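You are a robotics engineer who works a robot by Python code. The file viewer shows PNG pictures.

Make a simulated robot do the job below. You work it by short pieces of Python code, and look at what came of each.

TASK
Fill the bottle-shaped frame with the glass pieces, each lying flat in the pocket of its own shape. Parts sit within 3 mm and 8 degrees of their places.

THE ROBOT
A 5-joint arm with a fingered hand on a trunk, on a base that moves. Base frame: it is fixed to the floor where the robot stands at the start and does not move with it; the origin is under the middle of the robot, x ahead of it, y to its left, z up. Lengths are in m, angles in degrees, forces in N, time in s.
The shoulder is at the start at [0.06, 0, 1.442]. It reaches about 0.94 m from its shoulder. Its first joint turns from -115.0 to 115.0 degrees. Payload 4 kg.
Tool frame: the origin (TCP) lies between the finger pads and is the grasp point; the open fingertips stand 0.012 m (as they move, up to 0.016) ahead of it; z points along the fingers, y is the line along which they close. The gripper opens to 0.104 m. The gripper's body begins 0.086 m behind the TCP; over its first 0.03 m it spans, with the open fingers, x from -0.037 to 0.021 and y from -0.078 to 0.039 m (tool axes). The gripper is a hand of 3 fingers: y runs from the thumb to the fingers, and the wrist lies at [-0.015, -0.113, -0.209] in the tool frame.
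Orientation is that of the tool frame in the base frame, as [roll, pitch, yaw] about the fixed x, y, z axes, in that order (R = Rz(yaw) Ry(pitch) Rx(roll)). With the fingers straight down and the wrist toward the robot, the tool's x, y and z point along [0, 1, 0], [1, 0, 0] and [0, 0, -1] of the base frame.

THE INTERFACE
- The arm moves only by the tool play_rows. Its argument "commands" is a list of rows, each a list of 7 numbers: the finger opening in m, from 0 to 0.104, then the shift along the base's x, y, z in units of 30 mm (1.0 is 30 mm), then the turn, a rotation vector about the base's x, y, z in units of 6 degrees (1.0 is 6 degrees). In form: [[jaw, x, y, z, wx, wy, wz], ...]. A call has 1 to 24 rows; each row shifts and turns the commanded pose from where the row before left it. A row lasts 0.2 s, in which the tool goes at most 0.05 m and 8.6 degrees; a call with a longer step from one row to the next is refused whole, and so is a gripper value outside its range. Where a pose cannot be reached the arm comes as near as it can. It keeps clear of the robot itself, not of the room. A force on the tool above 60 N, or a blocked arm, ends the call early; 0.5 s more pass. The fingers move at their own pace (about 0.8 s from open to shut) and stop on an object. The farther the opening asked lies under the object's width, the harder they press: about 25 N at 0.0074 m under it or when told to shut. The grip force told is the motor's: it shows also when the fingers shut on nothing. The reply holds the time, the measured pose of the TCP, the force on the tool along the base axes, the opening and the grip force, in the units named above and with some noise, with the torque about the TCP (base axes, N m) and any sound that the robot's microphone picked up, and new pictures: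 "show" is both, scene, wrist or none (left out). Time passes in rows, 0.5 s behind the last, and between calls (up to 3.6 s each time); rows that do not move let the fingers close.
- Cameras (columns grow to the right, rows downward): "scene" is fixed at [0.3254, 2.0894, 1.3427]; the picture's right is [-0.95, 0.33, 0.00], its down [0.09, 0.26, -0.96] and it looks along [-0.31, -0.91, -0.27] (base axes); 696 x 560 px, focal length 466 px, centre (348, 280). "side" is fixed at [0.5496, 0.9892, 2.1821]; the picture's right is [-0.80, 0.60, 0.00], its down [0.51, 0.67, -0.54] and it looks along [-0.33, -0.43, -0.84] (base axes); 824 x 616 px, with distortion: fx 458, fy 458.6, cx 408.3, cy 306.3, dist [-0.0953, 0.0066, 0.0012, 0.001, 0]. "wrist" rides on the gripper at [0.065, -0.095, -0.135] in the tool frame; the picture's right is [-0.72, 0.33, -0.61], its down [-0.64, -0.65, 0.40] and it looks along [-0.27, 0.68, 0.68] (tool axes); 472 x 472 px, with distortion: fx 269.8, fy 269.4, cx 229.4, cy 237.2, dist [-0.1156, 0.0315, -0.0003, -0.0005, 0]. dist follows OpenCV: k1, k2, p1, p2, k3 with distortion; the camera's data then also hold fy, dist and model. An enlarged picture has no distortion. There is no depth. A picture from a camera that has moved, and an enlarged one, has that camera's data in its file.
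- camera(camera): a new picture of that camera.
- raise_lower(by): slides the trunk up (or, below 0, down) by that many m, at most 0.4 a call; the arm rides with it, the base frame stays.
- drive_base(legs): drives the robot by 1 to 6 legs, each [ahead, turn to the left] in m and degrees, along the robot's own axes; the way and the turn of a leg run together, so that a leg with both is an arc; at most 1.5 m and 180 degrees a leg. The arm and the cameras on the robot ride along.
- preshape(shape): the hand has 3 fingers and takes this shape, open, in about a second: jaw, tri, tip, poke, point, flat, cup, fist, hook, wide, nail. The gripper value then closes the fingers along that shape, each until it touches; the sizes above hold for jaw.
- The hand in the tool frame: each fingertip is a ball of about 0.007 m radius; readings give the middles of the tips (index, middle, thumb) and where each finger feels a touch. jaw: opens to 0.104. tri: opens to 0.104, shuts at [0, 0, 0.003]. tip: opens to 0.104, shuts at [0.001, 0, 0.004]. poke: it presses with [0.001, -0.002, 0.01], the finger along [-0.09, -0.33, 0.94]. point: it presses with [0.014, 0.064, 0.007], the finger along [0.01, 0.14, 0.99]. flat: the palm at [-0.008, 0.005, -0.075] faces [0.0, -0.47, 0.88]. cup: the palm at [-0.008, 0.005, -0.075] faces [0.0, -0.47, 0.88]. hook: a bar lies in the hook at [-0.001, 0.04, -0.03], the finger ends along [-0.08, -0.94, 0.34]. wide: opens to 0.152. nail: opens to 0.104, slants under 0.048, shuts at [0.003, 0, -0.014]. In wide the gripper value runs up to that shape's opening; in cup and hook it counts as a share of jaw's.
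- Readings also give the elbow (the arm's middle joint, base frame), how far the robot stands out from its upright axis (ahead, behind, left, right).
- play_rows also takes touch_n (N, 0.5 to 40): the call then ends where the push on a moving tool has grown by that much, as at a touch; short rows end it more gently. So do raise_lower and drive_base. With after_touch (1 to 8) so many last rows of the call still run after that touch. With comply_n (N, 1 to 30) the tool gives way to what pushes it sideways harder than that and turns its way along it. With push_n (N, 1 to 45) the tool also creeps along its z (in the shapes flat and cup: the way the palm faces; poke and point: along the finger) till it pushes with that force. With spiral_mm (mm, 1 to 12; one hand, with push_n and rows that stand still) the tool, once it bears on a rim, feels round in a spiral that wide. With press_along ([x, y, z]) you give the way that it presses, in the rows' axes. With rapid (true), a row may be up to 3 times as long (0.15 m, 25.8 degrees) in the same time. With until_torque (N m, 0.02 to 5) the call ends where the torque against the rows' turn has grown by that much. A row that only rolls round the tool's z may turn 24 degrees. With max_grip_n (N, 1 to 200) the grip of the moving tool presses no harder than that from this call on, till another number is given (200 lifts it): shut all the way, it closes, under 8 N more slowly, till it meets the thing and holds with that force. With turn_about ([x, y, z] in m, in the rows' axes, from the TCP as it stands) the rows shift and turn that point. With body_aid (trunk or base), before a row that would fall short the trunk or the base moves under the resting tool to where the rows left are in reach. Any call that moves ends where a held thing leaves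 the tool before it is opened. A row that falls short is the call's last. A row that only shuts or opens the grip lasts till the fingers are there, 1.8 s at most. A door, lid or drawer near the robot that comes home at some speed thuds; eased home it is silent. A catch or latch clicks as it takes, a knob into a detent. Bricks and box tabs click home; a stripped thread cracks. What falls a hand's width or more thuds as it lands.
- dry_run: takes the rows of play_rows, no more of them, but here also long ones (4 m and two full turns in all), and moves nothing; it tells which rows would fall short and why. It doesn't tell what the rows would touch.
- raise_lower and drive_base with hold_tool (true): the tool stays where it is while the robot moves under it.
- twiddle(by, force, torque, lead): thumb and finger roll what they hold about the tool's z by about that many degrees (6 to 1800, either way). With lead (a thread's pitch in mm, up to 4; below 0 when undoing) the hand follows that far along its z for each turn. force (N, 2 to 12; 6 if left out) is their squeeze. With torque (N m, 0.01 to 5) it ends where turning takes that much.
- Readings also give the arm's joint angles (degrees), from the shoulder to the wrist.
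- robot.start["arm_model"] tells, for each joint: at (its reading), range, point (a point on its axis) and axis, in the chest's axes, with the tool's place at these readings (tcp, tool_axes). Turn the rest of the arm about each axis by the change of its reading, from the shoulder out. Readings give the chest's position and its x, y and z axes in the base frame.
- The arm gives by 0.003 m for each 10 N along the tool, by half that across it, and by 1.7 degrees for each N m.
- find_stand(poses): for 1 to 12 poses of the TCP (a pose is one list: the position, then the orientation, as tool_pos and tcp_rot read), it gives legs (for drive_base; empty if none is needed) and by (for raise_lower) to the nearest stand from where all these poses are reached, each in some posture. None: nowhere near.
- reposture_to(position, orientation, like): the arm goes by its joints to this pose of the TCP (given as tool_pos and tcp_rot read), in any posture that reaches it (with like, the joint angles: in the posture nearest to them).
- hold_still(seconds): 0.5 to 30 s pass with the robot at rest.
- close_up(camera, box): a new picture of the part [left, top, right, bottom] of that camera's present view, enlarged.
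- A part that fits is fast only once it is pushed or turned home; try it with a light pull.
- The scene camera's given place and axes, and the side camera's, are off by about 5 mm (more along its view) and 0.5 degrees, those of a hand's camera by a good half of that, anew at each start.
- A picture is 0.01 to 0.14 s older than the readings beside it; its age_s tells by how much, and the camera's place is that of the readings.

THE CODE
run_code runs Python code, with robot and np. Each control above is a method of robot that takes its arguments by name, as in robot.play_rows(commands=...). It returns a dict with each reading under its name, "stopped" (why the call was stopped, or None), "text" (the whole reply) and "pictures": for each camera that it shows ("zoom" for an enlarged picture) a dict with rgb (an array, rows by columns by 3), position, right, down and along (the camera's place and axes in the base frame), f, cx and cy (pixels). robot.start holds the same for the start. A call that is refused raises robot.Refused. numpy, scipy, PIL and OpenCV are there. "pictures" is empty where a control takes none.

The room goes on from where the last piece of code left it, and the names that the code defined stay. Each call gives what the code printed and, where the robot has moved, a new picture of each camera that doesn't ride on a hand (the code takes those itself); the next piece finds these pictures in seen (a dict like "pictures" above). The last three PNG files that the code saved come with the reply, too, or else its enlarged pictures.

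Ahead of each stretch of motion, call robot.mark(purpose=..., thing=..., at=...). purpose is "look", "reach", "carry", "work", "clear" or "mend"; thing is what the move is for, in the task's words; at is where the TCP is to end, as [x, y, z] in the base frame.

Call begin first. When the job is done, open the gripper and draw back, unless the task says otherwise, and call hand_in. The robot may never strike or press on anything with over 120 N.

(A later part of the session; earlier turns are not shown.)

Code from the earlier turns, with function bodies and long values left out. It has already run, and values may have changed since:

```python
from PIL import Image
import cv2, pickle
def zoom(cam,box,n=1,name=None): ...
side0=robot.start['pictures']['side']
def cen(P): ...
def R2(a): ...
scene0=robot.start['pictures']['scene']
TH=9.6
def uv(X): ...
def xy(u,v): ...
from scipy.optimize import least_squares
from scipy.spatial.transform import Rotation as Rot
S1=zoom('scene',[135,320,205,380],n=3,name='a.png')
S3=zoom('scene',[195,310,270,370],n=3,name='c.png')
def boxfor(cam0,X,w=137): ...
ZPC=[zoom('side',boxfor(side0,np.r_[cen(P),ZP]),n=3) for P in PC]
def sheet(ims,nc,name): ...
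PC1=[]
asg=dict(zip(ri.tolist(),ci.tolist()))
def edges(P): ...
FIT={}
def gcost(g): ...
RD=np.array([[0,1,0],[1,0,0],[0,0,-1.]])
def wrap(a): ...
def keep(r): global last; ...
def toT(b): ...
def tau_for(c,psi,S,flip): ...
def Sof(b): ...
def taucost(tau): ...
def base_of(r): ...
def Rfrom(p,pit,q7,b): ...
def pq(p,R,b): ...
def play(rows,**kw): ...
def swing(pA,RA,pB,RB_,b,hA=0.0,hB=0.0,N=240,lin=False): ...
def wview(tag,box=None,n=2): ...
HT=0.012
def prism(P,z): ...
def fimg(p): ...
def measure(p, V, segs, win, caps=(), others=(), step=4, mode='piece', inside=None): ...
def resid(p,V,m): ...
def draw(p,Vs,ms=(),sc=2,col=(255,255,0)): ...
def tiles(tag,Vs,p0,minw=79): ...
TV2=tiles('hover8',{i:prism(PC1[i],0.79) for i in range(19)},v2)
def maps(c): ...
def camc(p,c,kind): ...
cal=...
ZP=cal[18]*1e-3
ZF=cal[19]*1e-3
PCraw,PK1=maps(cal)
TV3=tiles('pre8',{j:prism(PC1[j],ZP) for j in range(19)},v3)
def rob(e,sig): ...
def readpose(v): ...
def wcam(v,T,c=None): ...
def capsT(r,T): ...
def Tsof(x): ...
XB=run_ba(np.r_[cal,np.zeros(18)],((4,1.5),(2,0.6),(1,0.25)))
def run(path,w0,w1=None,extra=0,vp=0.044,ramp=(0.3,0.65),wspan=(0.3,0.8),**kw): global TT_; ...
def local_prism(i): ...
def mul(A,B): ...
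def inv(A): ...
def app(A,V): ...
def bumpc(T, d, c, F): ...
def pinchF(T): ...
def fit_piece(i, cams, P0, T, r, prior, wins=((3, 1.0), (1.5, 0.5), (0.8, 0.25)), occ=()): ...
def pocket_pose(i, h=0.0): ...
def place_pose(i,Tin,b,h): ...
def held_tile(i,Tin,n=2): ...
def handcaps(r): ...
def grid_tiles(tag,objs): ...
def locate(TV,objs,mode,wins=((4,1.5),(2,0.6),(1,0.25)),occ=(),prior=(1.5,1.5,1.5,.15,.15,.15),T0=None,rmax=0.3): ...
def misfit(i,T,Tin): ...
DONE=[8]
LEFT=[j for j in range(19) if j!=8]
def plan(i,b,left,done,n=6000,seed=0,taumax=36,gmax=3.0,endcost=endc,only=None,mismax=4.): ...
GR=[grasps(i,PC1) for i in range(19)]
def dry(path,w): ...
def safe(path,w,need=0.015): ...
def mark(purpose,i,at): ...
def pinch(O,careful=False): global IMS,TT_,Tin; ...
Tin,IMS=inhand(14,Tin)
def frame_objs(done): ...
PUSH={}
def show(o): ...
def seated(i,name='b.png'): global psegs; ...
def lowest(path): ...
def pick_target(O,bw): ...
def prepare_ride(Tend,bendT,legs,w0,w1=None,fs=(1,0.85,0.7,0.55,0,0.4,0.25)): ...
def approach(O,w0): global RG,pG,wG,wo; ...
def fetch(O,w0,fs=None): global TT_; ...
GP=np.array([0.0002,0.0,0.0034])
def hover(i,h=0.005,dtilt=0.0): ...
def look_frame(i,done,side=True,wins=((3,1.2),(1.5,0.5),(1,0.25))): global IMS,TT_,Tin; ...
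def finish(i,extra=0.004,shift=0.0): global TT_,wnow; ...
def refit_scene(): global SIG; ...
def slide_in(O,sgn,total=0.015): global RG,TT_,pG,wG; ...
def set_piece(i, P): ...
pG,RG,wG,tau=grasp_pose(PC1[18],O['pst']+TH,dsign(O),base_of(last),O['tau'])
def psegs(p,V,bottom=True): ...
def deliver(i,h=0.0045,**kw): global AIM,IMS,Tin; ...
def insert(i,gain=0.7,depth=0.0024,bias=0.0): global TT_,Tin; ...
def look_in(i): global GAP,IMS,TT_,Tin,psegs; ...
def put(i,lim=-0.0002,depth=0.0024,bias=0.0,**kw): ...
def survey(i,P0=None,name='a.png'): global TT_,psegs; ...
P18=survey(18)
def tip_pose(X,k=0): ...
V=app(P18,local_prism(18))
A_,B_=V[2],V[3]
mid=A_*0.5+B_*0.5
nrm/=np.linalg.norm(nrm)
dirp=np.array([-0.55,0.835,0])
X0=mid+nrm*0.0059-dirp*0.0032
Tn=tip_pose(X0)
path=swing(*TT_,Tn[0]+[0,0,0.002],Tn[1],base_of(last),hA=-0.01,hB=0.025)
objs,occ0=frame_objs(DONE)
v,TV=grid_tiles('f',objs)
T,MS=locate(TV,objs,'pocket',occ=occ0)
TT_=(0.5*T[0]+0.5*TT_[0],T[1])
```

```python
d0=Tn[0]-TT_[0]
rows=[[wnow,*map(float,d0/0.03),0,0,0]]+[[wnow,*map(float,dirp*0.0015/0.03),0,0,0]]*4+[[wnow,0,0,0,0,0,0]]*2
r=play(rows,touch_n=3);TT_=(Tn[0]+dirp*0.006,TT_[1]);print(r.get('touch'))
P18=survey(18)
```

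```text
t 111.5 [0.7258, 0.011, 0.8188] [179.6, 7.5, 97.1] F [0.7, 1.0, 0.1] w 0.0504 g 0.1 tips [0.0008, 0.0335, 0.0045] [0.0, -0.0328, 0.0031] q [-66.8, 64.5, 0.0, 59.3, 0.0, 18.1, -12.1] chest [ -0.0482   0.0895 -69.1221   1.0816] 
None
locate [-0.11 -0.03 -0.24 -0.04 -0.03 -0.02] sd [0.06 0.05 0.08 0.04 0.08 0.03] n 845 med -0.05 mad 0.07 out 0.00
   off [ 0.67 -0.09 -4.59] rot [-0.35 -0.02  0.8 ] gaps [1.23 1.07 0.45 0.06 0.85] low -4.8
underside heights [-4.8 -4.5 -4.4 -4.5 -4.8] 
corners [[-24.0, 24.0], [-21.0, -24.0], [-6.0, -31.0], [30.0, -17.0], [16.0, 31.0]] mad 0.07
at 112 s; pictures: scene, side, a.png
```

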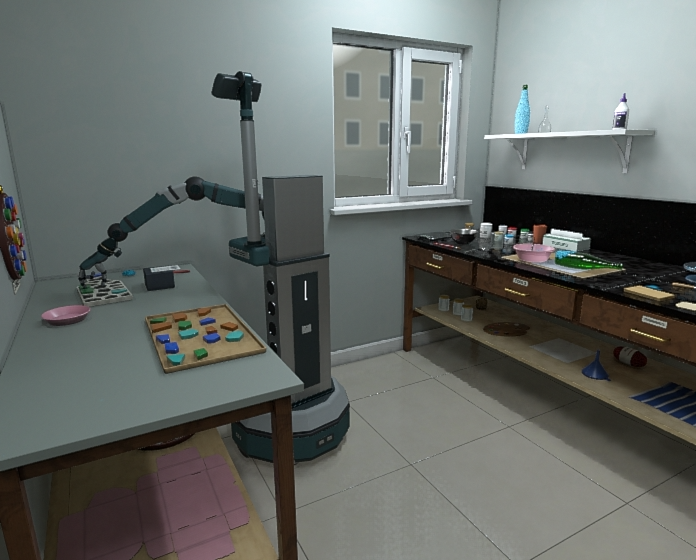

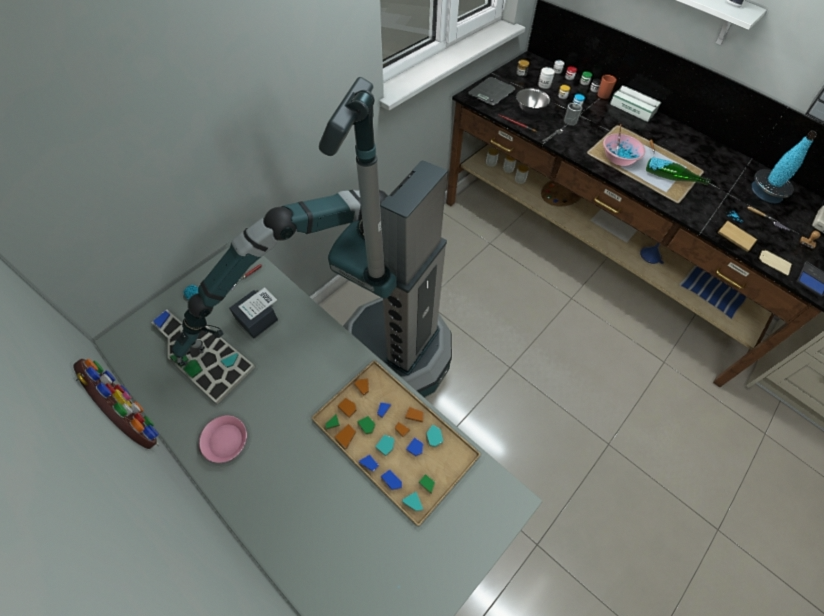

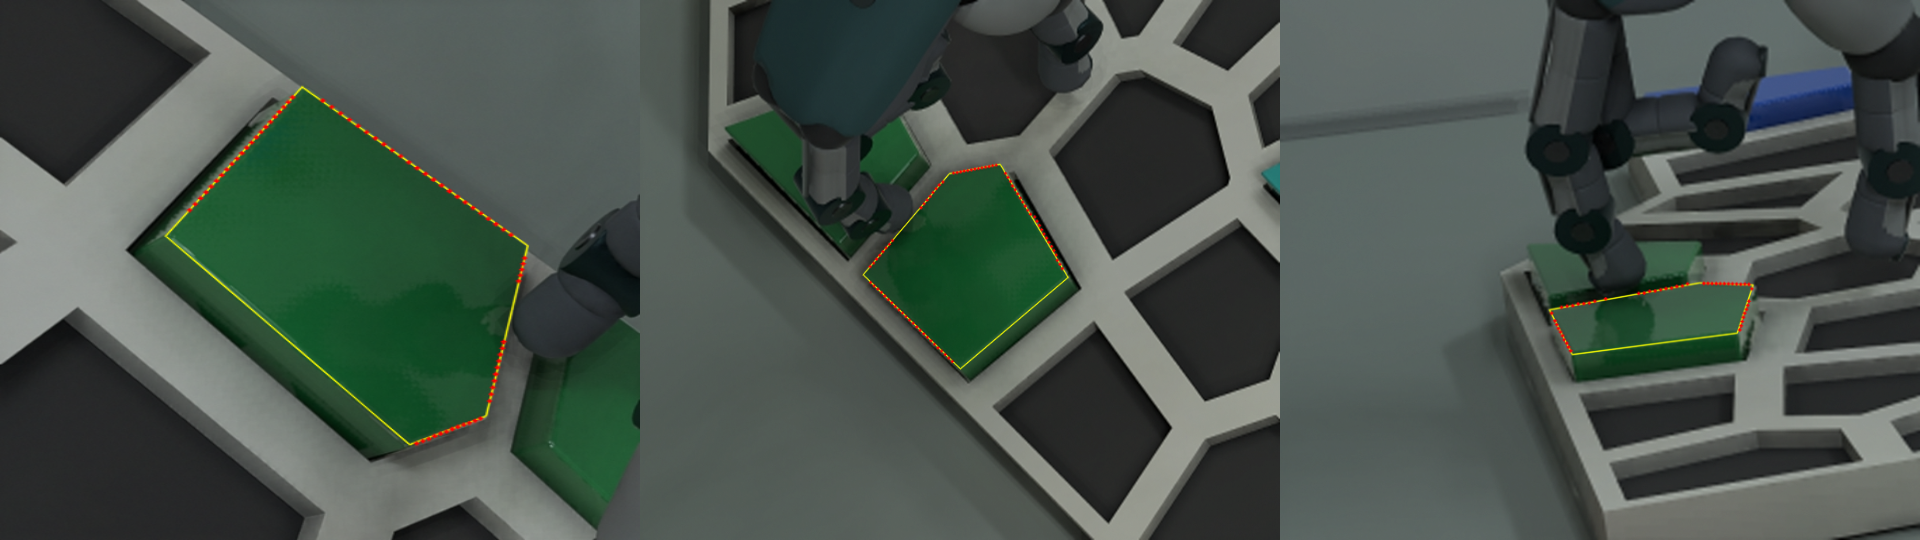

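```python
bT=toT(base_of(last))
for i,dn in((15,DONE),(6,DONE),(6,DONE+[15]),(16,DONE),(13,DONE)):
    o=plan(i,bT,LEFT,dn,n=8000,seed=1,gmax=3.5);show(o[0]) if o else print(i,'none')
o=plan(6,bT,LEFT,DONE+[15],n=10000,gmax=3.5,taumax=40,only=lambda g:abs(wrap(2*(g['al']-90))/2)<45);show(o[0]) if o else print('none')
MARG=0.015
o=plan(5,bT,LEFT,DONE+[15],n=40000,gmax=3.5,taumax=40,mismax=6);show(o[0]) if o else print('none')
MARG=0.03
```

```text
p15 cost 5.8 g 0.1(a4 off1 vm22 cl11) tau -1 flip 0 psf 3 az 25/1 rho 0.35/0.64 mis 0.0 [[-0.32, -0.2]] [ -0.09   0.41 -78.92] [[0.41, -1.52]] [ -0.02   0.01 -80.44]
      room index/thumb [32.9 27.5]
p6 cost 9.7 g 1.0(a3 off1 vm14 cl7) tau 6 flip 0 psf 2 az 1/10 rho 0.43/0.60 mis 0.0 [[-0.41, -6.43]] [ -0.09   0.5  -85.15] [[0.6, 2.8]] [ -0.02  -0.1  -82.35]
      room index/thumb [33.6 -1.9]
p6 cost 13.6 g 2.3(a3 off1 vm14 cl7) tau 5 flip 0 psf 2 az -0/8 rho 0.46/0.61 mis 0.0 [[-0.43, 2.24]] [ -0.12   0.52 -76.48] [[0.6, -9.09]] [ -0.03  -0.08 -85.58]
      room index/thumb [ 0.1 -1.9]
p16 cost 9.8 g 0.2(a2 off1 vm15 cl10) tau 4 flip 0 psf -8 az -28/-2 rho 0.35/0.63 mis 0.0 [[-0.82, -18.4]] [ -0.06   0.92 -97.12] [[0.99, 15.03]] [ -0.06  -0.07 -82.09]
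      room index/thumb [ 0.3 50. ]
p13 cost 12.6 g 1.3(a20 off1 vm18 cl21) tau 23 flip 0 psf -69 az 6/-41 rho 0.36/0.58 mis 0.0 [[-0.27, 36.08]] [ -0.16   0.33 -42.64] [[0.2, 48.03]] [0.02 0.27 5.39]
      room index/thumb [50. 50.]
p6 cost 19.3 g 1.8(a24 off1 vm11 cl20) tau 37 flip 0 psf -76 az -46/-37 rho 0.58/0.65 mis 0.0 [[-0.96, -15.43]] [ -0.09   1.05 -94.16] [[0.55, 24.81]] [ -0.01   0.51 -69.34]
      room index/thumb [20.2 21.4]
none
at 112 s; pictures: none, as the robot has not moved
```

```python
o=plan(15,bT,LEFT,DONE,n=12000,seed=1);O15=o[0];show(O15)
def stay_grasp(i,bT,left,flip=0,taumax=25):
    best=None
    for g in GR[i]:
        cl=min(g['cl'][19] if not PUSH.get(i) else 1,min([g['cl'][j] for j in left if j!=i]+[1]))
        if cl<0.005 or gcost(g)>1.5: continue
        ct=uv((g['B1']+g['B2'])/2)
        for ps in(g['al']-TH,g['al']-TH-180):
            t=tau_for(ct,ps,Sof(bT),flip)
            if t is None or abs(t)>taumax: continue
            c=3*gcost(g)+2*taucost(t)
            if best is None or c<best['cost']: best=dict(i=i,cost=c,g=g,tau=t,pst=ps,flip=flip,cl=cl,l1=[],b1=bT)
    return best
O=stay_grasp(5,O15['b1'],LEFT);print(O['cost'],O['tau'],O['pst'],O['cl'],O['g']['a'],O['g']['off']);O['l1']=O15['l1']
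fetch(O,wnow)
```

```text
p15 cost 5.8 g 0.1(a4 off0 vm23 cl11) tau -4 flip 0 psf 3 az 21/-3 rho 0.36/0.64 mis 0.0 [[-0.36, 6.69]] [ -0.12   0.44 -72.03] [[0.39, -7.0]] [ -0.03   0.07 -79.03]
      room index/thumb [33.9 28.4]
0.7650806659540259 -4.508323681760924 5.4 0.010809905063513137 8.269750241892293 0.0002643506596749622
ride f 0 z 0.878 box 0.12 wall 0.18
   q min [-67.  59.  60.  18. -12.] max [-67.  64.  61.  23. -12.] box 0.089 wall 0.181 every row is in reach
t 112.8 [0.725, 0.0106, 0.878] [179.4, 7.4, 97.3] F [0.2, -0.1, -0.1] w 0.0504 g 0.1 tips [0.0008, 0.0335, 0.0045] [0.0, -0.0328, 0.0031] q [-66.8, 58.5, 0.0, 60.6, 0.0, 22.7, -12.0] chest [ -0.0482   0.0896 -69.1221   1.0816] 
   read-aim [-0.62  0.17  0.  ] [-0.01 -0.11  0.13]
t 115.3 [0.5852, 0.4185, 0.8782] [179.5, 7.3, 103.4] F [-0.1, 0.3, -0.2] w 0.0503 g 0.0 tips [0.0008, 0.0335, 0.0045] [0.0, -0.0328, 0.0031] q [-66.8, 58.5, 0.0, 60.6, 0.0, 22.8, -12.0] chest [ -0.1908   0.412  -62.7482   1.0809] 
   landed [ -0.119   0.438 -72.348] error [ 3. -4.] -0.3 clear 0.135
grasp tau -4.2 w 41.9 open 53.9 [-72.  42. 110. -10.  -7.]
   q min [-72.  36.  61.  -8. -12.] max [-67.  58. 111.  23.  -7.] box 0.321 wall 0.250 every row is in reach
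t 117.2 [0.3926, 0.462, 0.8174] [179.8, 4.4, 105.2] F [0.9, 0.2, 0.4] w 0.0529 g 0.1 tips [-0.0003, 0.0337, 0.0037] [0.0002, -0.035, 0.0032] q [-72.2, 39.9, 0.0, 110.8, 0.0, -8.1, -7.2] chest [ -0.1905   0.4116 -62.7431   1.0809] 
   read-aim [0.04 0.46 1.56] [-0.11 -0.24  0.22]
locate [-0.38 -1.1  -0.14 -0.14  0.05  0.04] sd [0.09 0.07 0.14 0.05 0.08 0.04] n 561 med 0.03 mad 0.11 out 0.00
   true-aim [-0.69 -0.38  0.88]
at 117 s; pictures: scene, side, a.png
```

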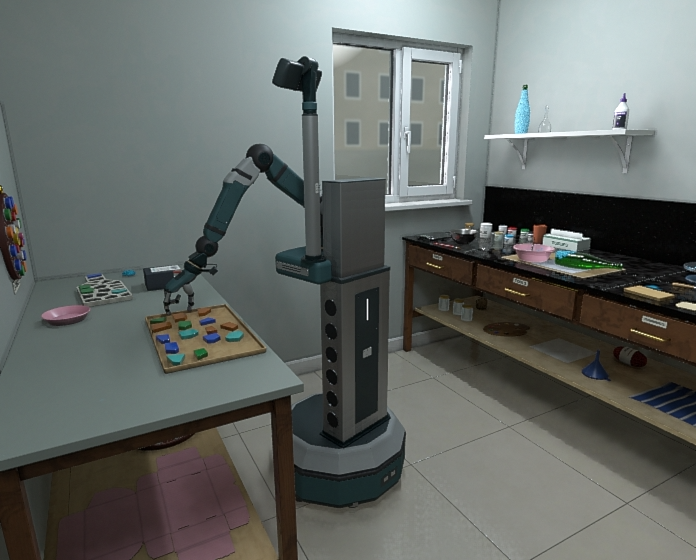

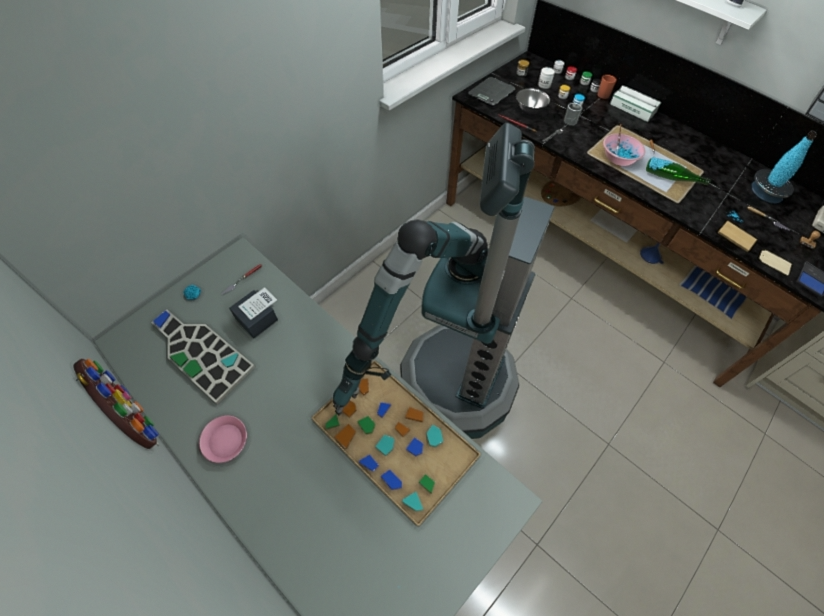

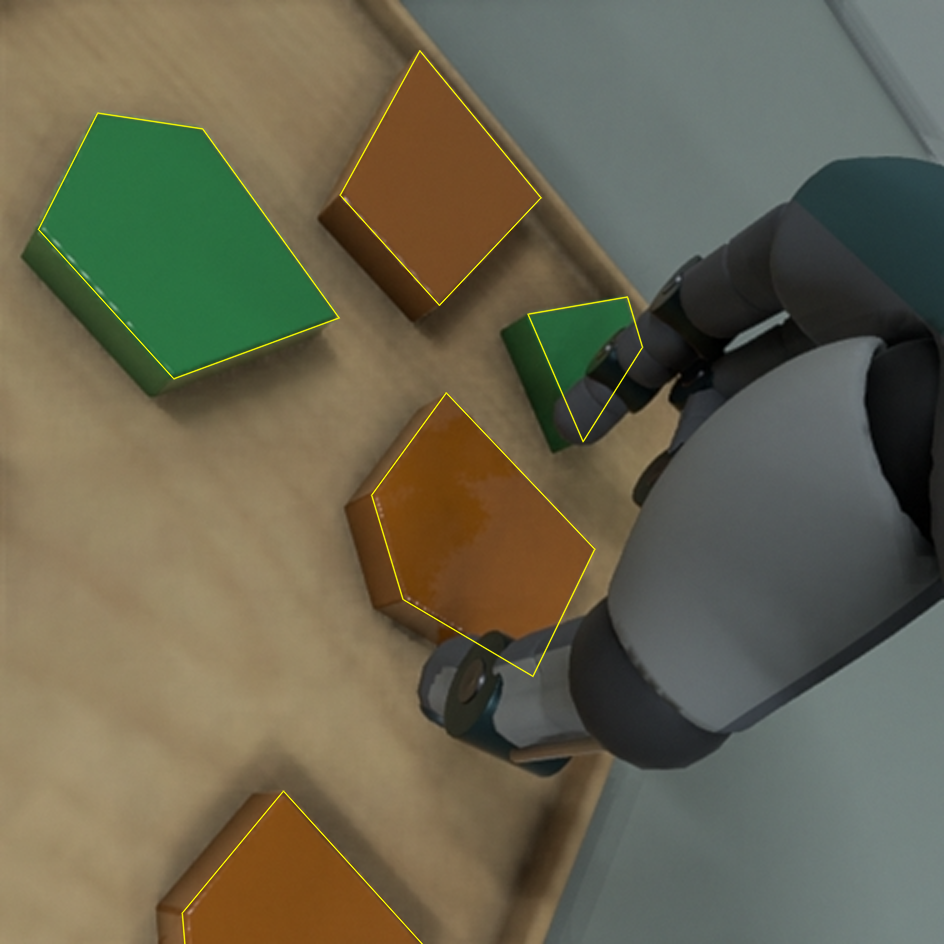

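```python
pinch(O)
ZT=ZP-HT-0.004;ZTOP={j:ZP for j in range(19)}
b=base_of(last);pT=np.r_[xy(0.335,0.075),TT_[0][2]-0.004+0.004];RT_=Rfrom(pT,*pq(*TT_,b),b)
print('piece tilt',np.degrees(Rot.from_matrix(mul((pT,RT_),Tin)[1]).as_rotvec()))
mark('carry',5,pT)
path=swing(*TT_,pT,RT_,b,hA=0.07,hB=0.07);safe(path,0.0);run(path,0.0,vp=0.044,extra=1)
r=play([[0.0,0,0,-0.0015/0.03,0,0,0]]*4+[[0.0,0,0,0,0,0,0]],touch_n=2);print(r['tool_pos'],pT)
Image.fromarray(zoom('scene',boxfor(scene0,pT,45))['rgb']).save('b.png')
```

```text
t 119.6 [0.3939, 0.4616, 0.8007] [-179.9, 4.1, 105.0] F [-0.6, -0.9, 0.6] w 0.0368 g 7.7 tips [-0.0001, 0.0244, 0.0047] [0.0004, -0.0266, 0.0028] q [-72.1, 42.3, 0.0, 110.0, 0.0, -9.4, -7.0] chest [ -0.1906   0.4115 -62.7431   1.0809] 
   touch [[0.0007, 0.0214, 0.0042], None, [0.0005, -0.0216, 0.0025]]
locate [-0.81 -0.42 -0.2  -0.16  0.04  0.  ] sd [0.11 0.07 0.16 0.06 0.08 0.04] n 454 med 0.03 mad 0.09 out 0.00
   true-aim [-0.22 -0.95  0.32]
piece [-0.18  0.25 -0.05 -0.01  0.18 -0.16] sd [0.19 0.16 0.2  0.47 0.37 0.6 ] n [68, 27] med 0.01 mad 0.09 out 0.00
   pinch height over underside 11.1
piece tilt [  0.0587   0.1797 -36.0628]
   q min [-72.  33. 110. -13.  -7.] max [-36.  42. 118.  -5.  -7.] box 0.066 wall 0.435 every row is in reach
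t 122.5 [0.3183, 0.1317, 0.8005] [-179.8, 4.0, 68.9] F [0.1, -0.2, -0.2] w 0.0368 g 7.9 tips [-0.0001, 0.0244, 0.0047] [0.0004, -0.0266, 0.0028] q [-36.4, 39.4, 0.0, 116.9, 0.0, -13.4, -6.5] chest [ -0.1916   0.4109 -62.7431   1.0816] 
   read-aim [0.5  1.88 0.34] [ 0.25 -0.04 -0.2 ]
t 124.1 [0.3187, 0.1309, 0.7954] [-179.9, 4.0, 68.9] F [0.0, 0.0, -0.2] w 0.0368 g 8.3 tips [-0.0001, 0.0244, 0.0047] [-0.0002, -0.0265, 0.0031] q [-36.4, 40.2, 0.0, 116.6, 0.0, -13.8, -6.5] chest [ -0.1918   0.411  -62.7431   1.0816] STOP stopped in row 5: the force on the tool changed by as much as was asked; the commanded pose now lies on the row's line, as far along as the tool got
[0.3187, 0.1309, 0.7954] [0.3178 0.1298 0.8002]
at 124 s; pictures: scene, side, a.png, b.png
```

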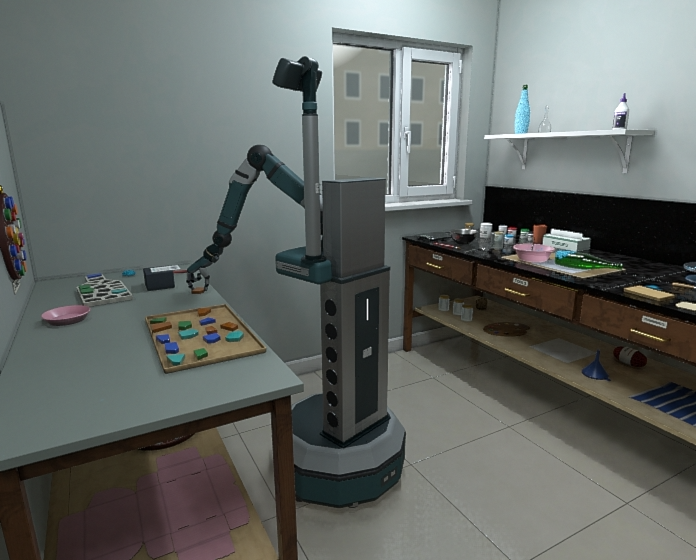

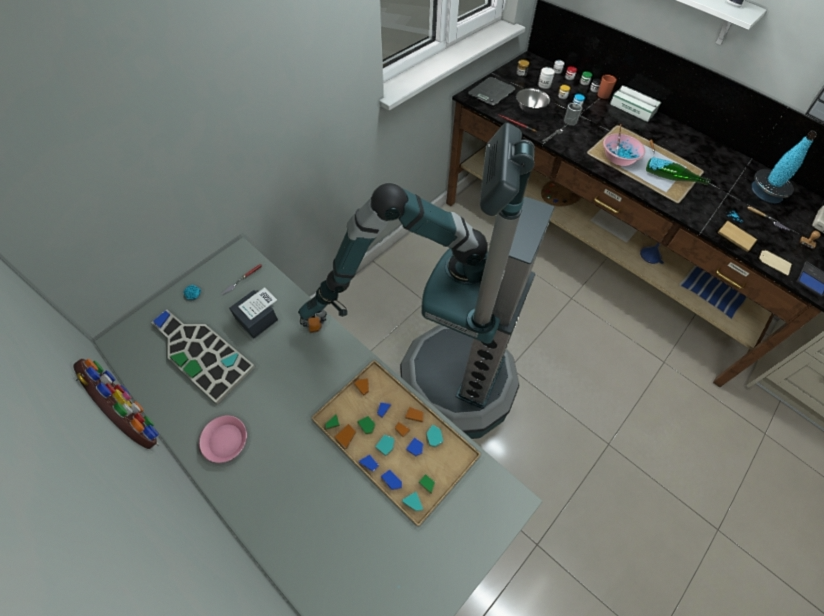

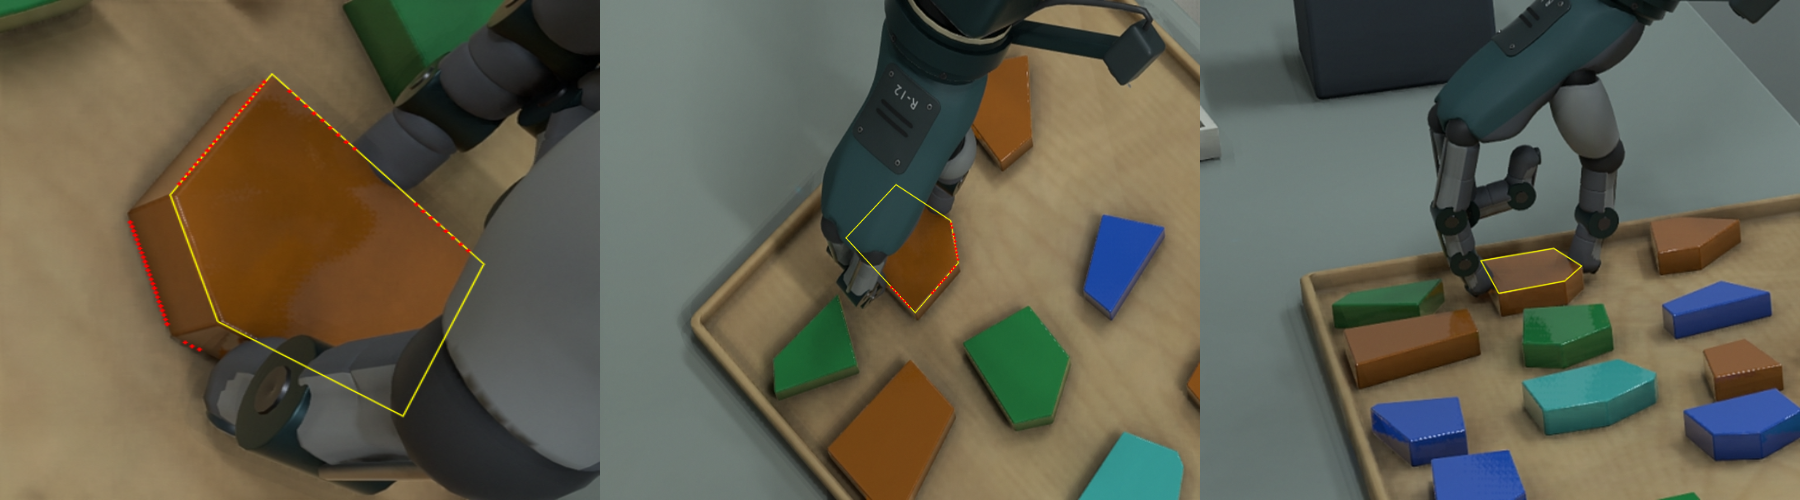

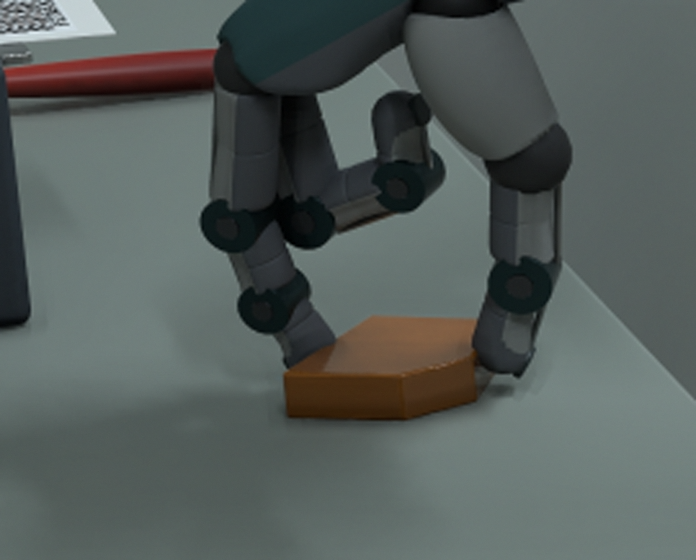

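```python
T=readpose(wview('x'));TT_=T;P5=mul(T,Tin);wnow=wG+0.006
mark('clear',5,TT_[0]+[0,0,0.03])
play([[wnow,0,0,0,0,0,0],[wnow,0,0,0,0,0,0],[wnow,0,0,0.1,0,0,0],[wnow,0,0,0.4,0,0,0],[wnow,0,0,0.3,0,0,0]]);TT_=(TT_[0]+[0,0,0.024],TT_[1])
def pieces_now(skip=None): return {j:prism(PC1[j],ZTOP[j]) for j in LEFT if j!=skip}
set_piece(5,P5);ZTOP[5]=P5[0][2]
O=O15;O['l1']=[];fetch(O,wnow)
def resurvey(i,zfree=True):
    P0=(np.r_[cen(PC1[i]),ZTOP[i]],np.eye(3));cams=[camc(zoom('side',boxfor(side0,P0[0],60),n=2),cal,'side'),camc(zoom('scene',boxfor(scene0,P0[0],45),n=2),cal,'scene')]
    for c_ in cams: fimg(c_)
    P,MS=fit_piece(i,cams,P0,(P0[0]-RD@GP+[0,0,0],RD) ,dict(last,tool_pos=list(np.array(last['tool_pos'])-[0,0,1.0])),np.array([3,3,1.5 if zfree else .05,.05,.05,4]),wins=((4,1.5),(2,.6),(1,.25))) if False else fit_free(i,cams,P0,zfree)
    sheet([cv2.resize(draw(pp,[app(P,local_prism(i))[:len(PC1[i])]],[m],sc=1),(640,540)) for pp,m in zip(cams,MS)],2,'b.png');set_piece(i,P);ZTOP[i]=P[0][2]
def fit_free(i,cams,P0,zfree):
    VL=local_prism(i);d=np.zeros(6);caps=handcaps(last)
    for winmm,sig in((4,1.5),(2,0.6),(1,0.25)):
        V=app(bumpc(P0,d,P0[0],np.eye(3)),VL);MS=[measure(pp,V,psegs(pp,V),max(2,winmm*1e-3*pp['f']/np.linalg.norm(V[0]-pp['position'])),caps) for pp in cams]
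        raw=lambda d:np.concatenate([resid(pp,app(bumpc(P0,d,P0[0],np.eye(3)),VL),m) for pp,m in zip(cams,MS) if len(m)])
        d=least_squares(lambda d:np.r_[rob(raw(d),sig),d/[3,3,1.5 if zfree else .05,.05,.05,4]],d).x
    print('free fit',d.round(2),'mad %.2f'%np.median(np.abs(raw(d))));return bumpc(P0,d,P0[0],np.eye(3)),MS
resurvey(5);print(ZTOP[5],uv(cen(PC1[5])),FIT[5])
```

```text
t 126.2 [0.319, 0.1306, 0.8195] [-179.9, 4.0, 68.9] F [0.0, 0.4, 0.2] w 0.0464 g 0.1 tips [0.0, 0.0318, 0.0045] [-0.0001, -0.0309, 0.0038] q [-36.5, 36.5, 0.0, 117.4, 0.0, -11.1, -6.5] chest [ -0.1917   0.4109 -62.7431   1.0816] 
grasp tau -3.9 w 32.8 open 47.9 [-94.  35. 129. -21.  -7.]
   q min [-94.  24. 117. -18.  -7.] max [-36.  37. 130.  -5.  -6.] box 0.067 wall 0.499 every row is in reach
t 129.7 [0.2379, 0.6085, 0.8186] [-179.8, 4.0, 126.0] F [-0.8, -0.8, 0.6] w 0.0464 g 0.0 tips [0.0, 0.0318, 0.0045] [-0.0001, -0.0309, 0.0038] q [-93.4, 31.7, 0.0, 129.2, 0.0, -17.8, -6.6] chest [ -0.1916   0.411  -62.7431   1.0816] 
   read-aim [ 0.76 -1.02  2.76] [-0.17  0.13 -0.01]
locate [-0.51 -0.48 -1.13 -0.05  0.08  0.03] sd [0.23 0.17 0.33 0.07 0.06 0.06] n 353 med 0.06 mad 0.09 out 0.01
   true-aim [ 0.55 -1.07  0.73]
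free fit [ 0.04  0.11  0.02 -0.01  0.    0.07] mad 0.05
0.7925928087631501 [0.3387 0.0773] [131.5191   0.0007  -0.0552]
at 130 s; pictures: scene, side, a.png, b.png
```

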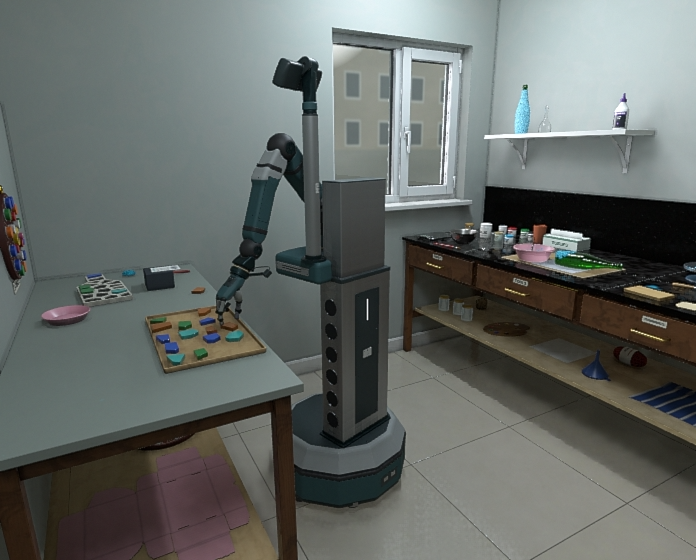

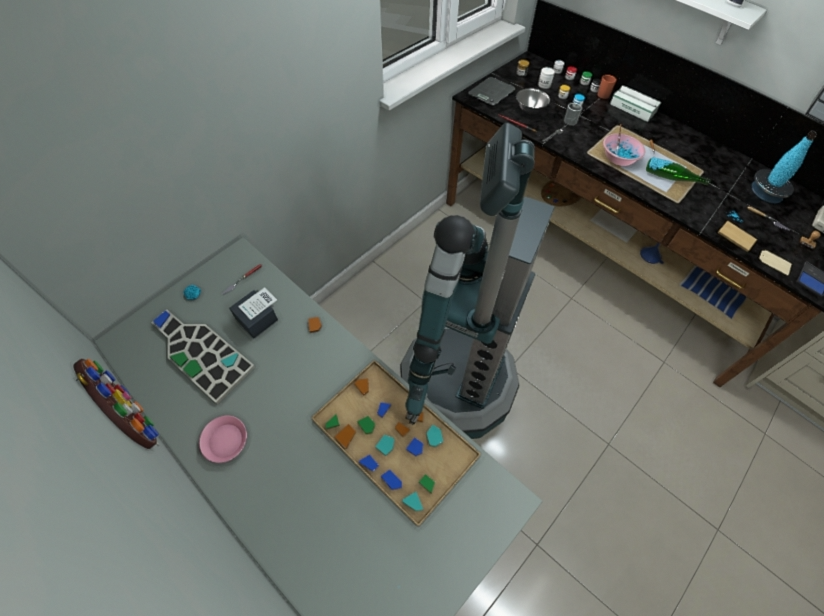

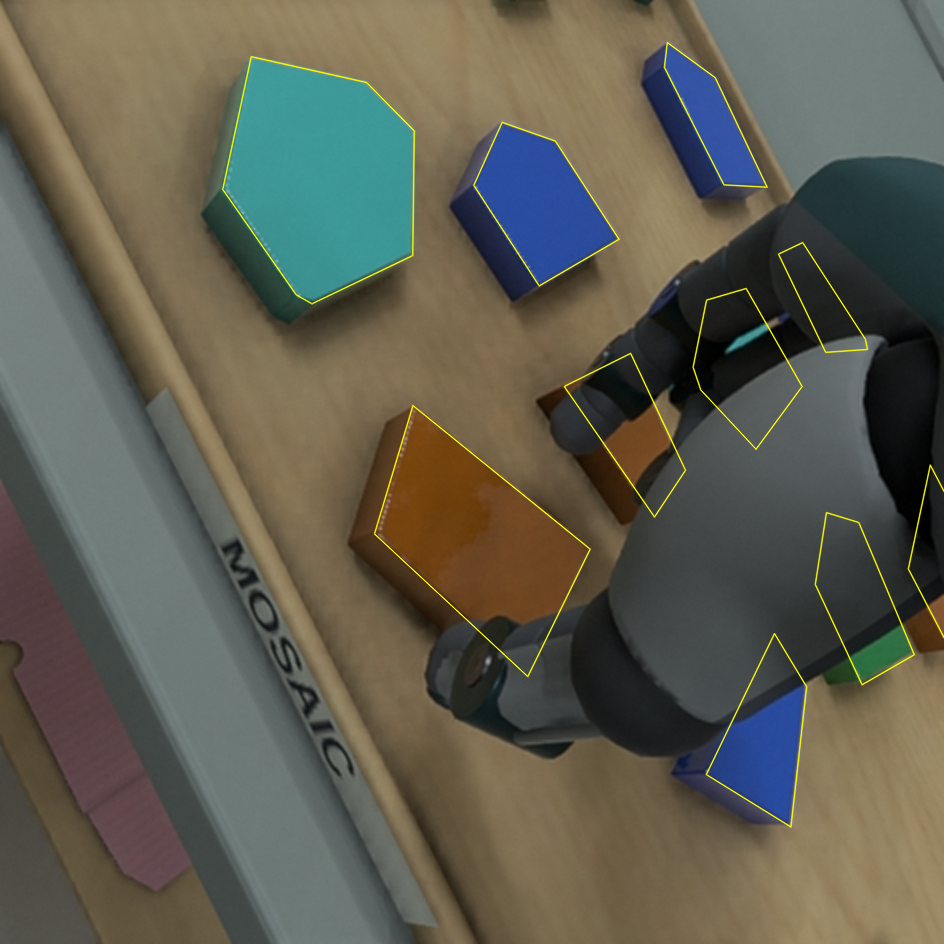

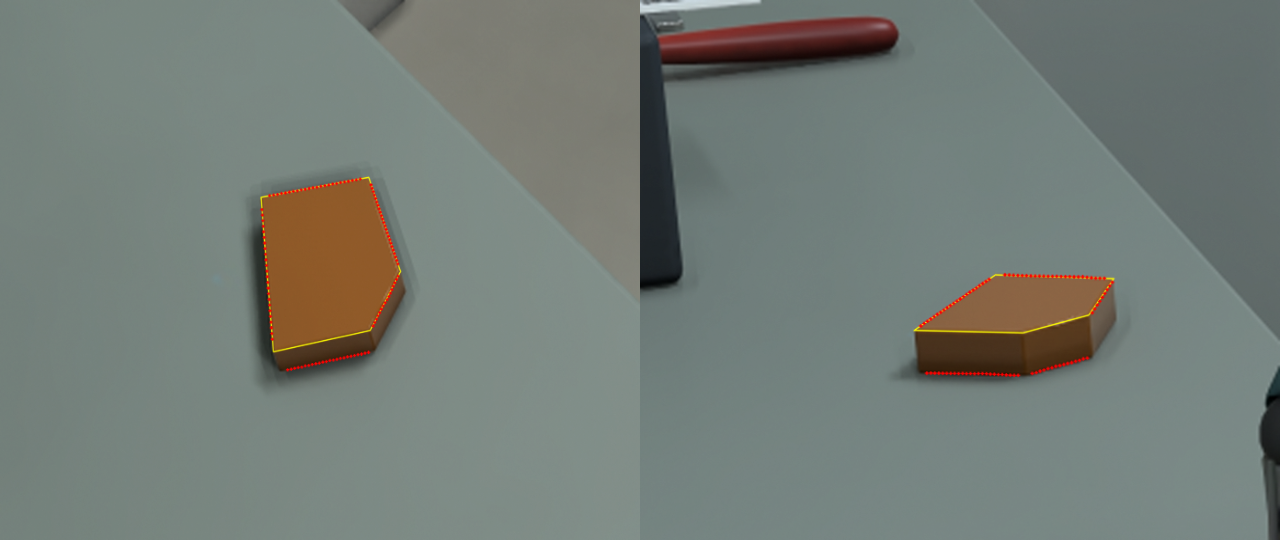

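```python
pinch(O)
Image.open('a.png').save('c.png')
g_,low=deliver(15)
```

```text
t 132.1 [0.2367, 0.6104, 0.8013] [179.7, 3.8, 125.8] F [0.0, -0.4, 0.9] w 0.0273 g 8.0 tips [0.0003, 0.0203, 0.0035] [0.0, -0.0233, 0.0031] q [-93.6, 34.6, 0.0, 128.8, 0.0, -20.8, -6.3] chest [ -0.1917   0.411  -62.7431   1.0816] 
   touch [[0.0003, 0.0142, 0.0038], None, [0.0004, -0.0176, 0.0029]]
locate [ 0.38 -0.47 -1.27 -0.08  0.11  0.06] sd [0.2  0.16 0.22 0.05 0.06 0.06] n 287 med 0.04 mad 0.07 out 0.00
   true-aim [-0.04  0.49  0.14]
piece [-0.71 -0.11  0.01 -0.01  0.08 -0.57] sd [0.25 0.17 0.21 0.47 0.39 0.65] n [50, 27] med 0.13 mad 0.16 out 0.00
   pinch height over underside 10.8
place plan cost 2.8 az -1.5 rho 0.63 mis 0.1 [[0.399, -5.209]] [ -0.017   0.052 -77.552] clear 0.031
ride f 1 z 0.878 box 0.16 wall 0.16
   q min [-94.  26.  62. -21.  -6.] max [-76.  58. 129.  23.  -6.] box 0.439 wall 0.257 every row is in reach
t 134.8 [0.5593, 0.5418, 0.8763] [179.7, 4.0, 108.6] F [0.3, 0.6, -1.1] w 0.0273 g 8.1 tips [0.0003, 0.0203, 0.0035] [0.0, -0.0233, 0.0031] q [-76.1, 57.7, 0.0, 62.2, 0.0, 22.5, -6.7] chest [ -0.1917   0.4111 -62.7431   1.0816] 
   read-aim [-0.44  2.21 -1.7 ] [-0.11 -0.13  0.29]
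t 137.3 [0.7364, 0.11, 0.8771] [179.7, 4.1, 103.6] F [0.2, 0.4, 0.1] w 0.0275 g 8.4 tips [0.0014, 0.0197, 0.0041] [0.0, -0.0233, 0.0031] q [-76.1, 57.7, 0.0, 62.3, 0.0, 22.3, -6.8] chest [ -0.0243   0.0486 -67.9209   1.0814] 
   landed [ -0.016   0.052 -77.521] error [ 1. -0.] 0.0 clear 0.030
locate [-0.64 -0.5  -0.57 -0.13 -0.09  0.01] sd [0.16 0.09 0.19 0.06 0.11 0.03] n 666 med -0.04 mad 0.07 out 0.00
   true-aim [-0.73 -0.03 -1.  ] [-0.12 -0.17 -0.06]
piece [-0.14  0.05 -0.04 -1.18  0.21  0.72] sd [0.21 0.19 0.19 1.56 0.57 0.95] n [51] med 0.06 mad 0.09 out 0.02
   off [ 0.57  0.69 63.41] rot [-1.58 -0.4   1.16] gaps [ 1.23  1.26 -0.33  0.2 ] low 62.6
tilt -0.7 [-76.  63.  62.  17.  -5.]
   q min [-76.  58.  62.  17.  -7.] max [-76.  63.  63.  22.  -5.] box 0.129 wall 0.155 every row is in reach
t 138.8 [0.7353, 0.1086, 0.8184] [179.7, 3.5, 102.5] F [0.3, -0.3, -0.4] w 0.0262 g 8.4 tips [0.0014, 0.0197, 0.0041] [0.0012, -0.0229, 0.0027] q [-76.0, 63.3, 0.0, 61.7, 0.0, 17.4, -5.6] chest [ -0.0242   0.0484 -67.8698   1.0814] 
   read-aim [0.5  0.22 0.77] [-0.17  0.07  0.12]
locate [-0.79 -0.07 -0.28 -0.05 -0.02 -0.05] sd [0.08 0.07 0.16 0.07 0.12 0.05] n 540 med -0.05 mad 0.06 out 0.00
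   true-aim [-0.13  0.23  0.05] [-0.17 -0.02  0.08]
piece [ 0.31  0.46 -0.15  2.51  0.16 -0.11] sd [0.16 0.15 0.17 0.92 0.53 0.59] n [50, 48] med 0.03 mad 0.08 out 0.00
   off [-0.05  1.13  4.41] rot [ 1.54  0.52 -0.02] gaps [ 1.07  2.1   0.68 -0.02] low 3.6
at 139 s; pictures: scene, side, c.png, a.png
```

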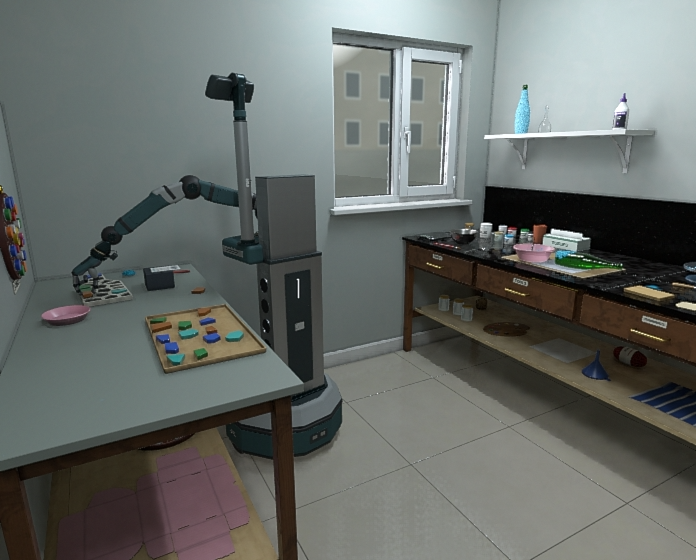

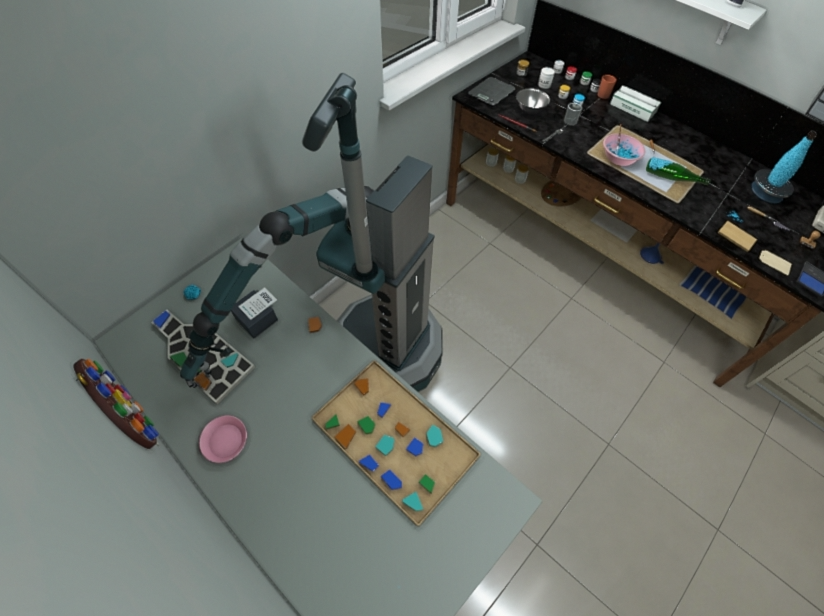

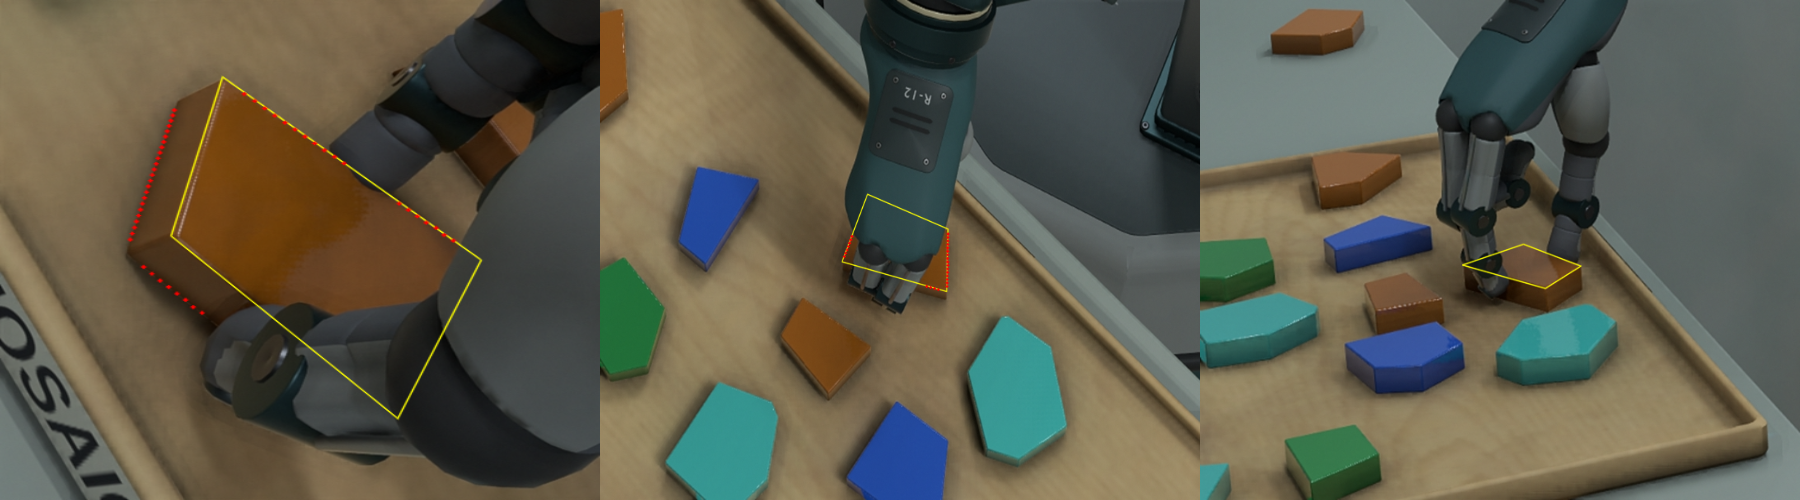

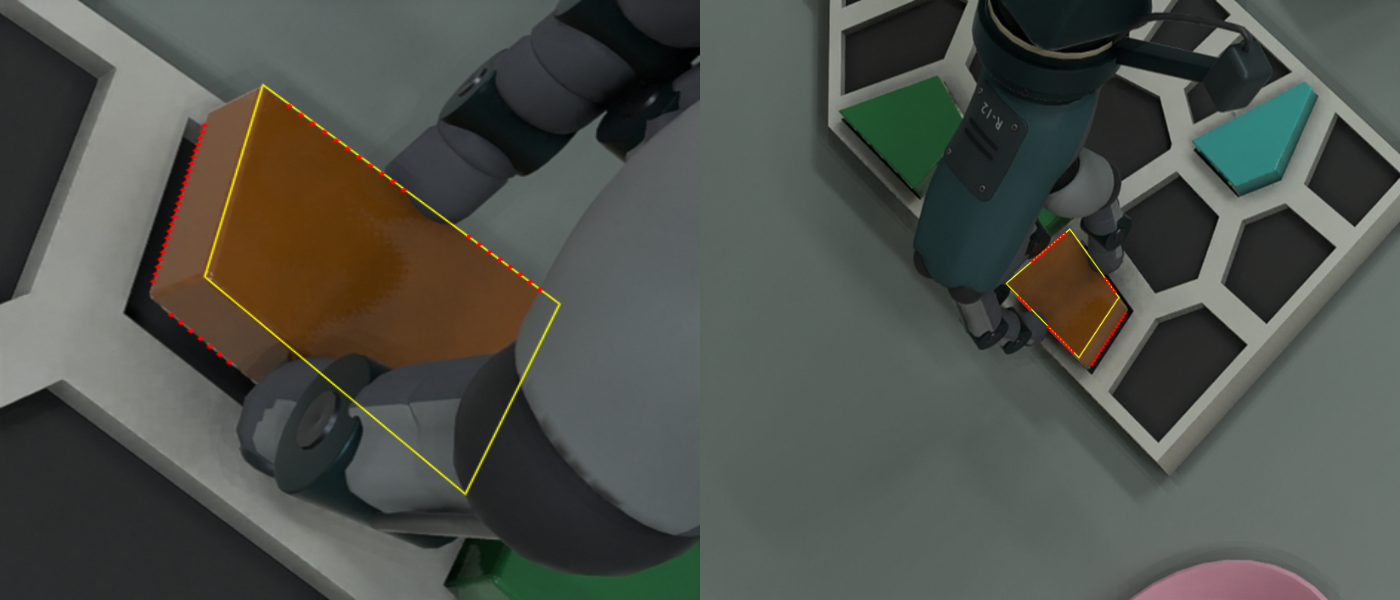

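```python
def offs(P,c):
    T,N,L=edges(P);ls=[np.r_[N[k],-(N[k]@P[k]+c)] for k in range(len(P))]
    return np.array([(lambda h:h[:2]/h[2])(np.cross(ls[k-1],ls[k])) for k in range(len(P))])
def prism2(P,z,h,ct=0,cb=0): return np.vstack([np.c_[offs(P,ct),np.full(len(P),z)],np.c_[offs(P,cb),np.full(len(P),z-h)]])
def study(cams,P,z):
    V=prism(P,z);n=len(P);out=[]
    for nm,pp in cams:
        fimg(pp);dist=np.linalg.norm(V[0]-pp['position'])
        for k in range(n):
            k2=(k+1)%n;N=np.cross(V[k2]-V[k],[0,0,1]);N/=np.linalg.norm(N);d=pp['position']-(V[k]+V[k2])/2;d/=np.linalg.norm(d);cs=N@d
            sg=(k,k2) if cs<0.36 else (n+k,n+k2)
            m=measure(pp,V,[sg],max(2,1.0e-3*pp['f']/dist))
            if len(m)>5: out.append((nm,pp,'far' if cs<0 else 'graze' if cs<0.36 else 'bot',cs,m))
    return out
PC0,_=maps(XB[:20]);Ts=Tsof(XB);DATA=[]
for i in (7,8,9,10,17,18,1,2,0):
    cams=[('side',camc(ZPC[i],cal,'side'))]+[('scene',camc(p,cal,'scene')) for p in(S1,S3)]+[('wrist',wcam(z,Ts[k],XB)) for k,TV in((1,TV2),(2,TV3)) for z in TV if z['i']==i]
    DATA.append((i,study(cams,PC0[i],ZP)))
def st_res(x,split=False):
    R=[];tags=[]
    for k,(i,ob) in enumerate(DATA):
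        d=x[3+3*k:6+3*k];P=(PC0[i]-cen(PC0[i]))@R2(d[2]).T+cen(PC0[i])+d[:2]*1e-3;V=prism2(P,ZP+x[2]*1e-3,x[0]*1e-3,x[1]*1e-3,x[1]*1e-3)
        for nm,pp,ty,cs,m in ob: R.append(resid(pp,V,m));tags.append((nm,ty))
    return (R,tags) if split else rob(np.concatenate(R),0.25)
x=least_squares(st_res,np.r_[12.,0,0,np.zeros(27)],max_nfev=15).x;print(x[:3]);R,tags=st_res(x,True)
for t in sorted(set(tags)): e=[np.median(r) for r,u in zip(R,tags) if u==t];print(t,len(e),'median %.2f sd %.2f'%(np.median(e),np.std(e)))
# the held piece now
i=15;P=mul(TT_,Tin);z=held_tile(i,Tin)
HC=[('wrist',wcam(z,TT_)),('side',camc(zoom('side',boxfor(side0,P[0],60),n=2),cal,'side')),('scene',camc(zoom('scene',boxfor(scene0,P[0],45),n=2),cal,'scene'))]
V=app(P,local_prism(i));caps=capsT(last,TT_);ims=[]
for nm,pp in HC:
    fimg(pp);m=measure(pp,V,psegs(pp,V),1.2e-3*pp['f']/np.linalg.norm(V[0]-pp['position']),caps);e=resid(pp,V,m)
    print(nm,[(int(a),int((m[:,0]==a).sum()),round(float(np.median(e[m[:,0]==a])),2)) for a in np.unique(m[:,0])]);ims.append(cv2.resize(draw(pp,[V[:4],V[4:]],[m],sc=1),(640,540)))
sheet(ims,3,'a.png')
```

```text
[11.8431  0.0421 -0.0946]
('scene', 'bot') 15 median -0.09 sd 0.07
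('scene', 'far') 22 median -0.05 sd 0.08
('scene', 'graze') 10 median 0.15 sd 0.32
('side', 'far') 18 median 0.09 sd 0.12
('side', 'graze') 22 median 0.02 sd 0.09
('wrist', 'bot') 21 median 0.04 sd 0.05
('wrist', 'far') 38 median -0.00 sd 0.07
('wrist', 'graze') 15 median -0.12 sd 0.15
wrist [(2, 19, 0.14), (4, 8, 0.03), (7, 24, 0.03)]
side [(0, 6, 0.22), (1, 15, 0.25), (2, 16, -0.52), (7, 24, -0.1)]
scene [(0, 3, 0.06), (1, 22, 0.21), (2, 5, -0.69), (7, 24, -0.67)]
at 139 s; pictures: a.png
```

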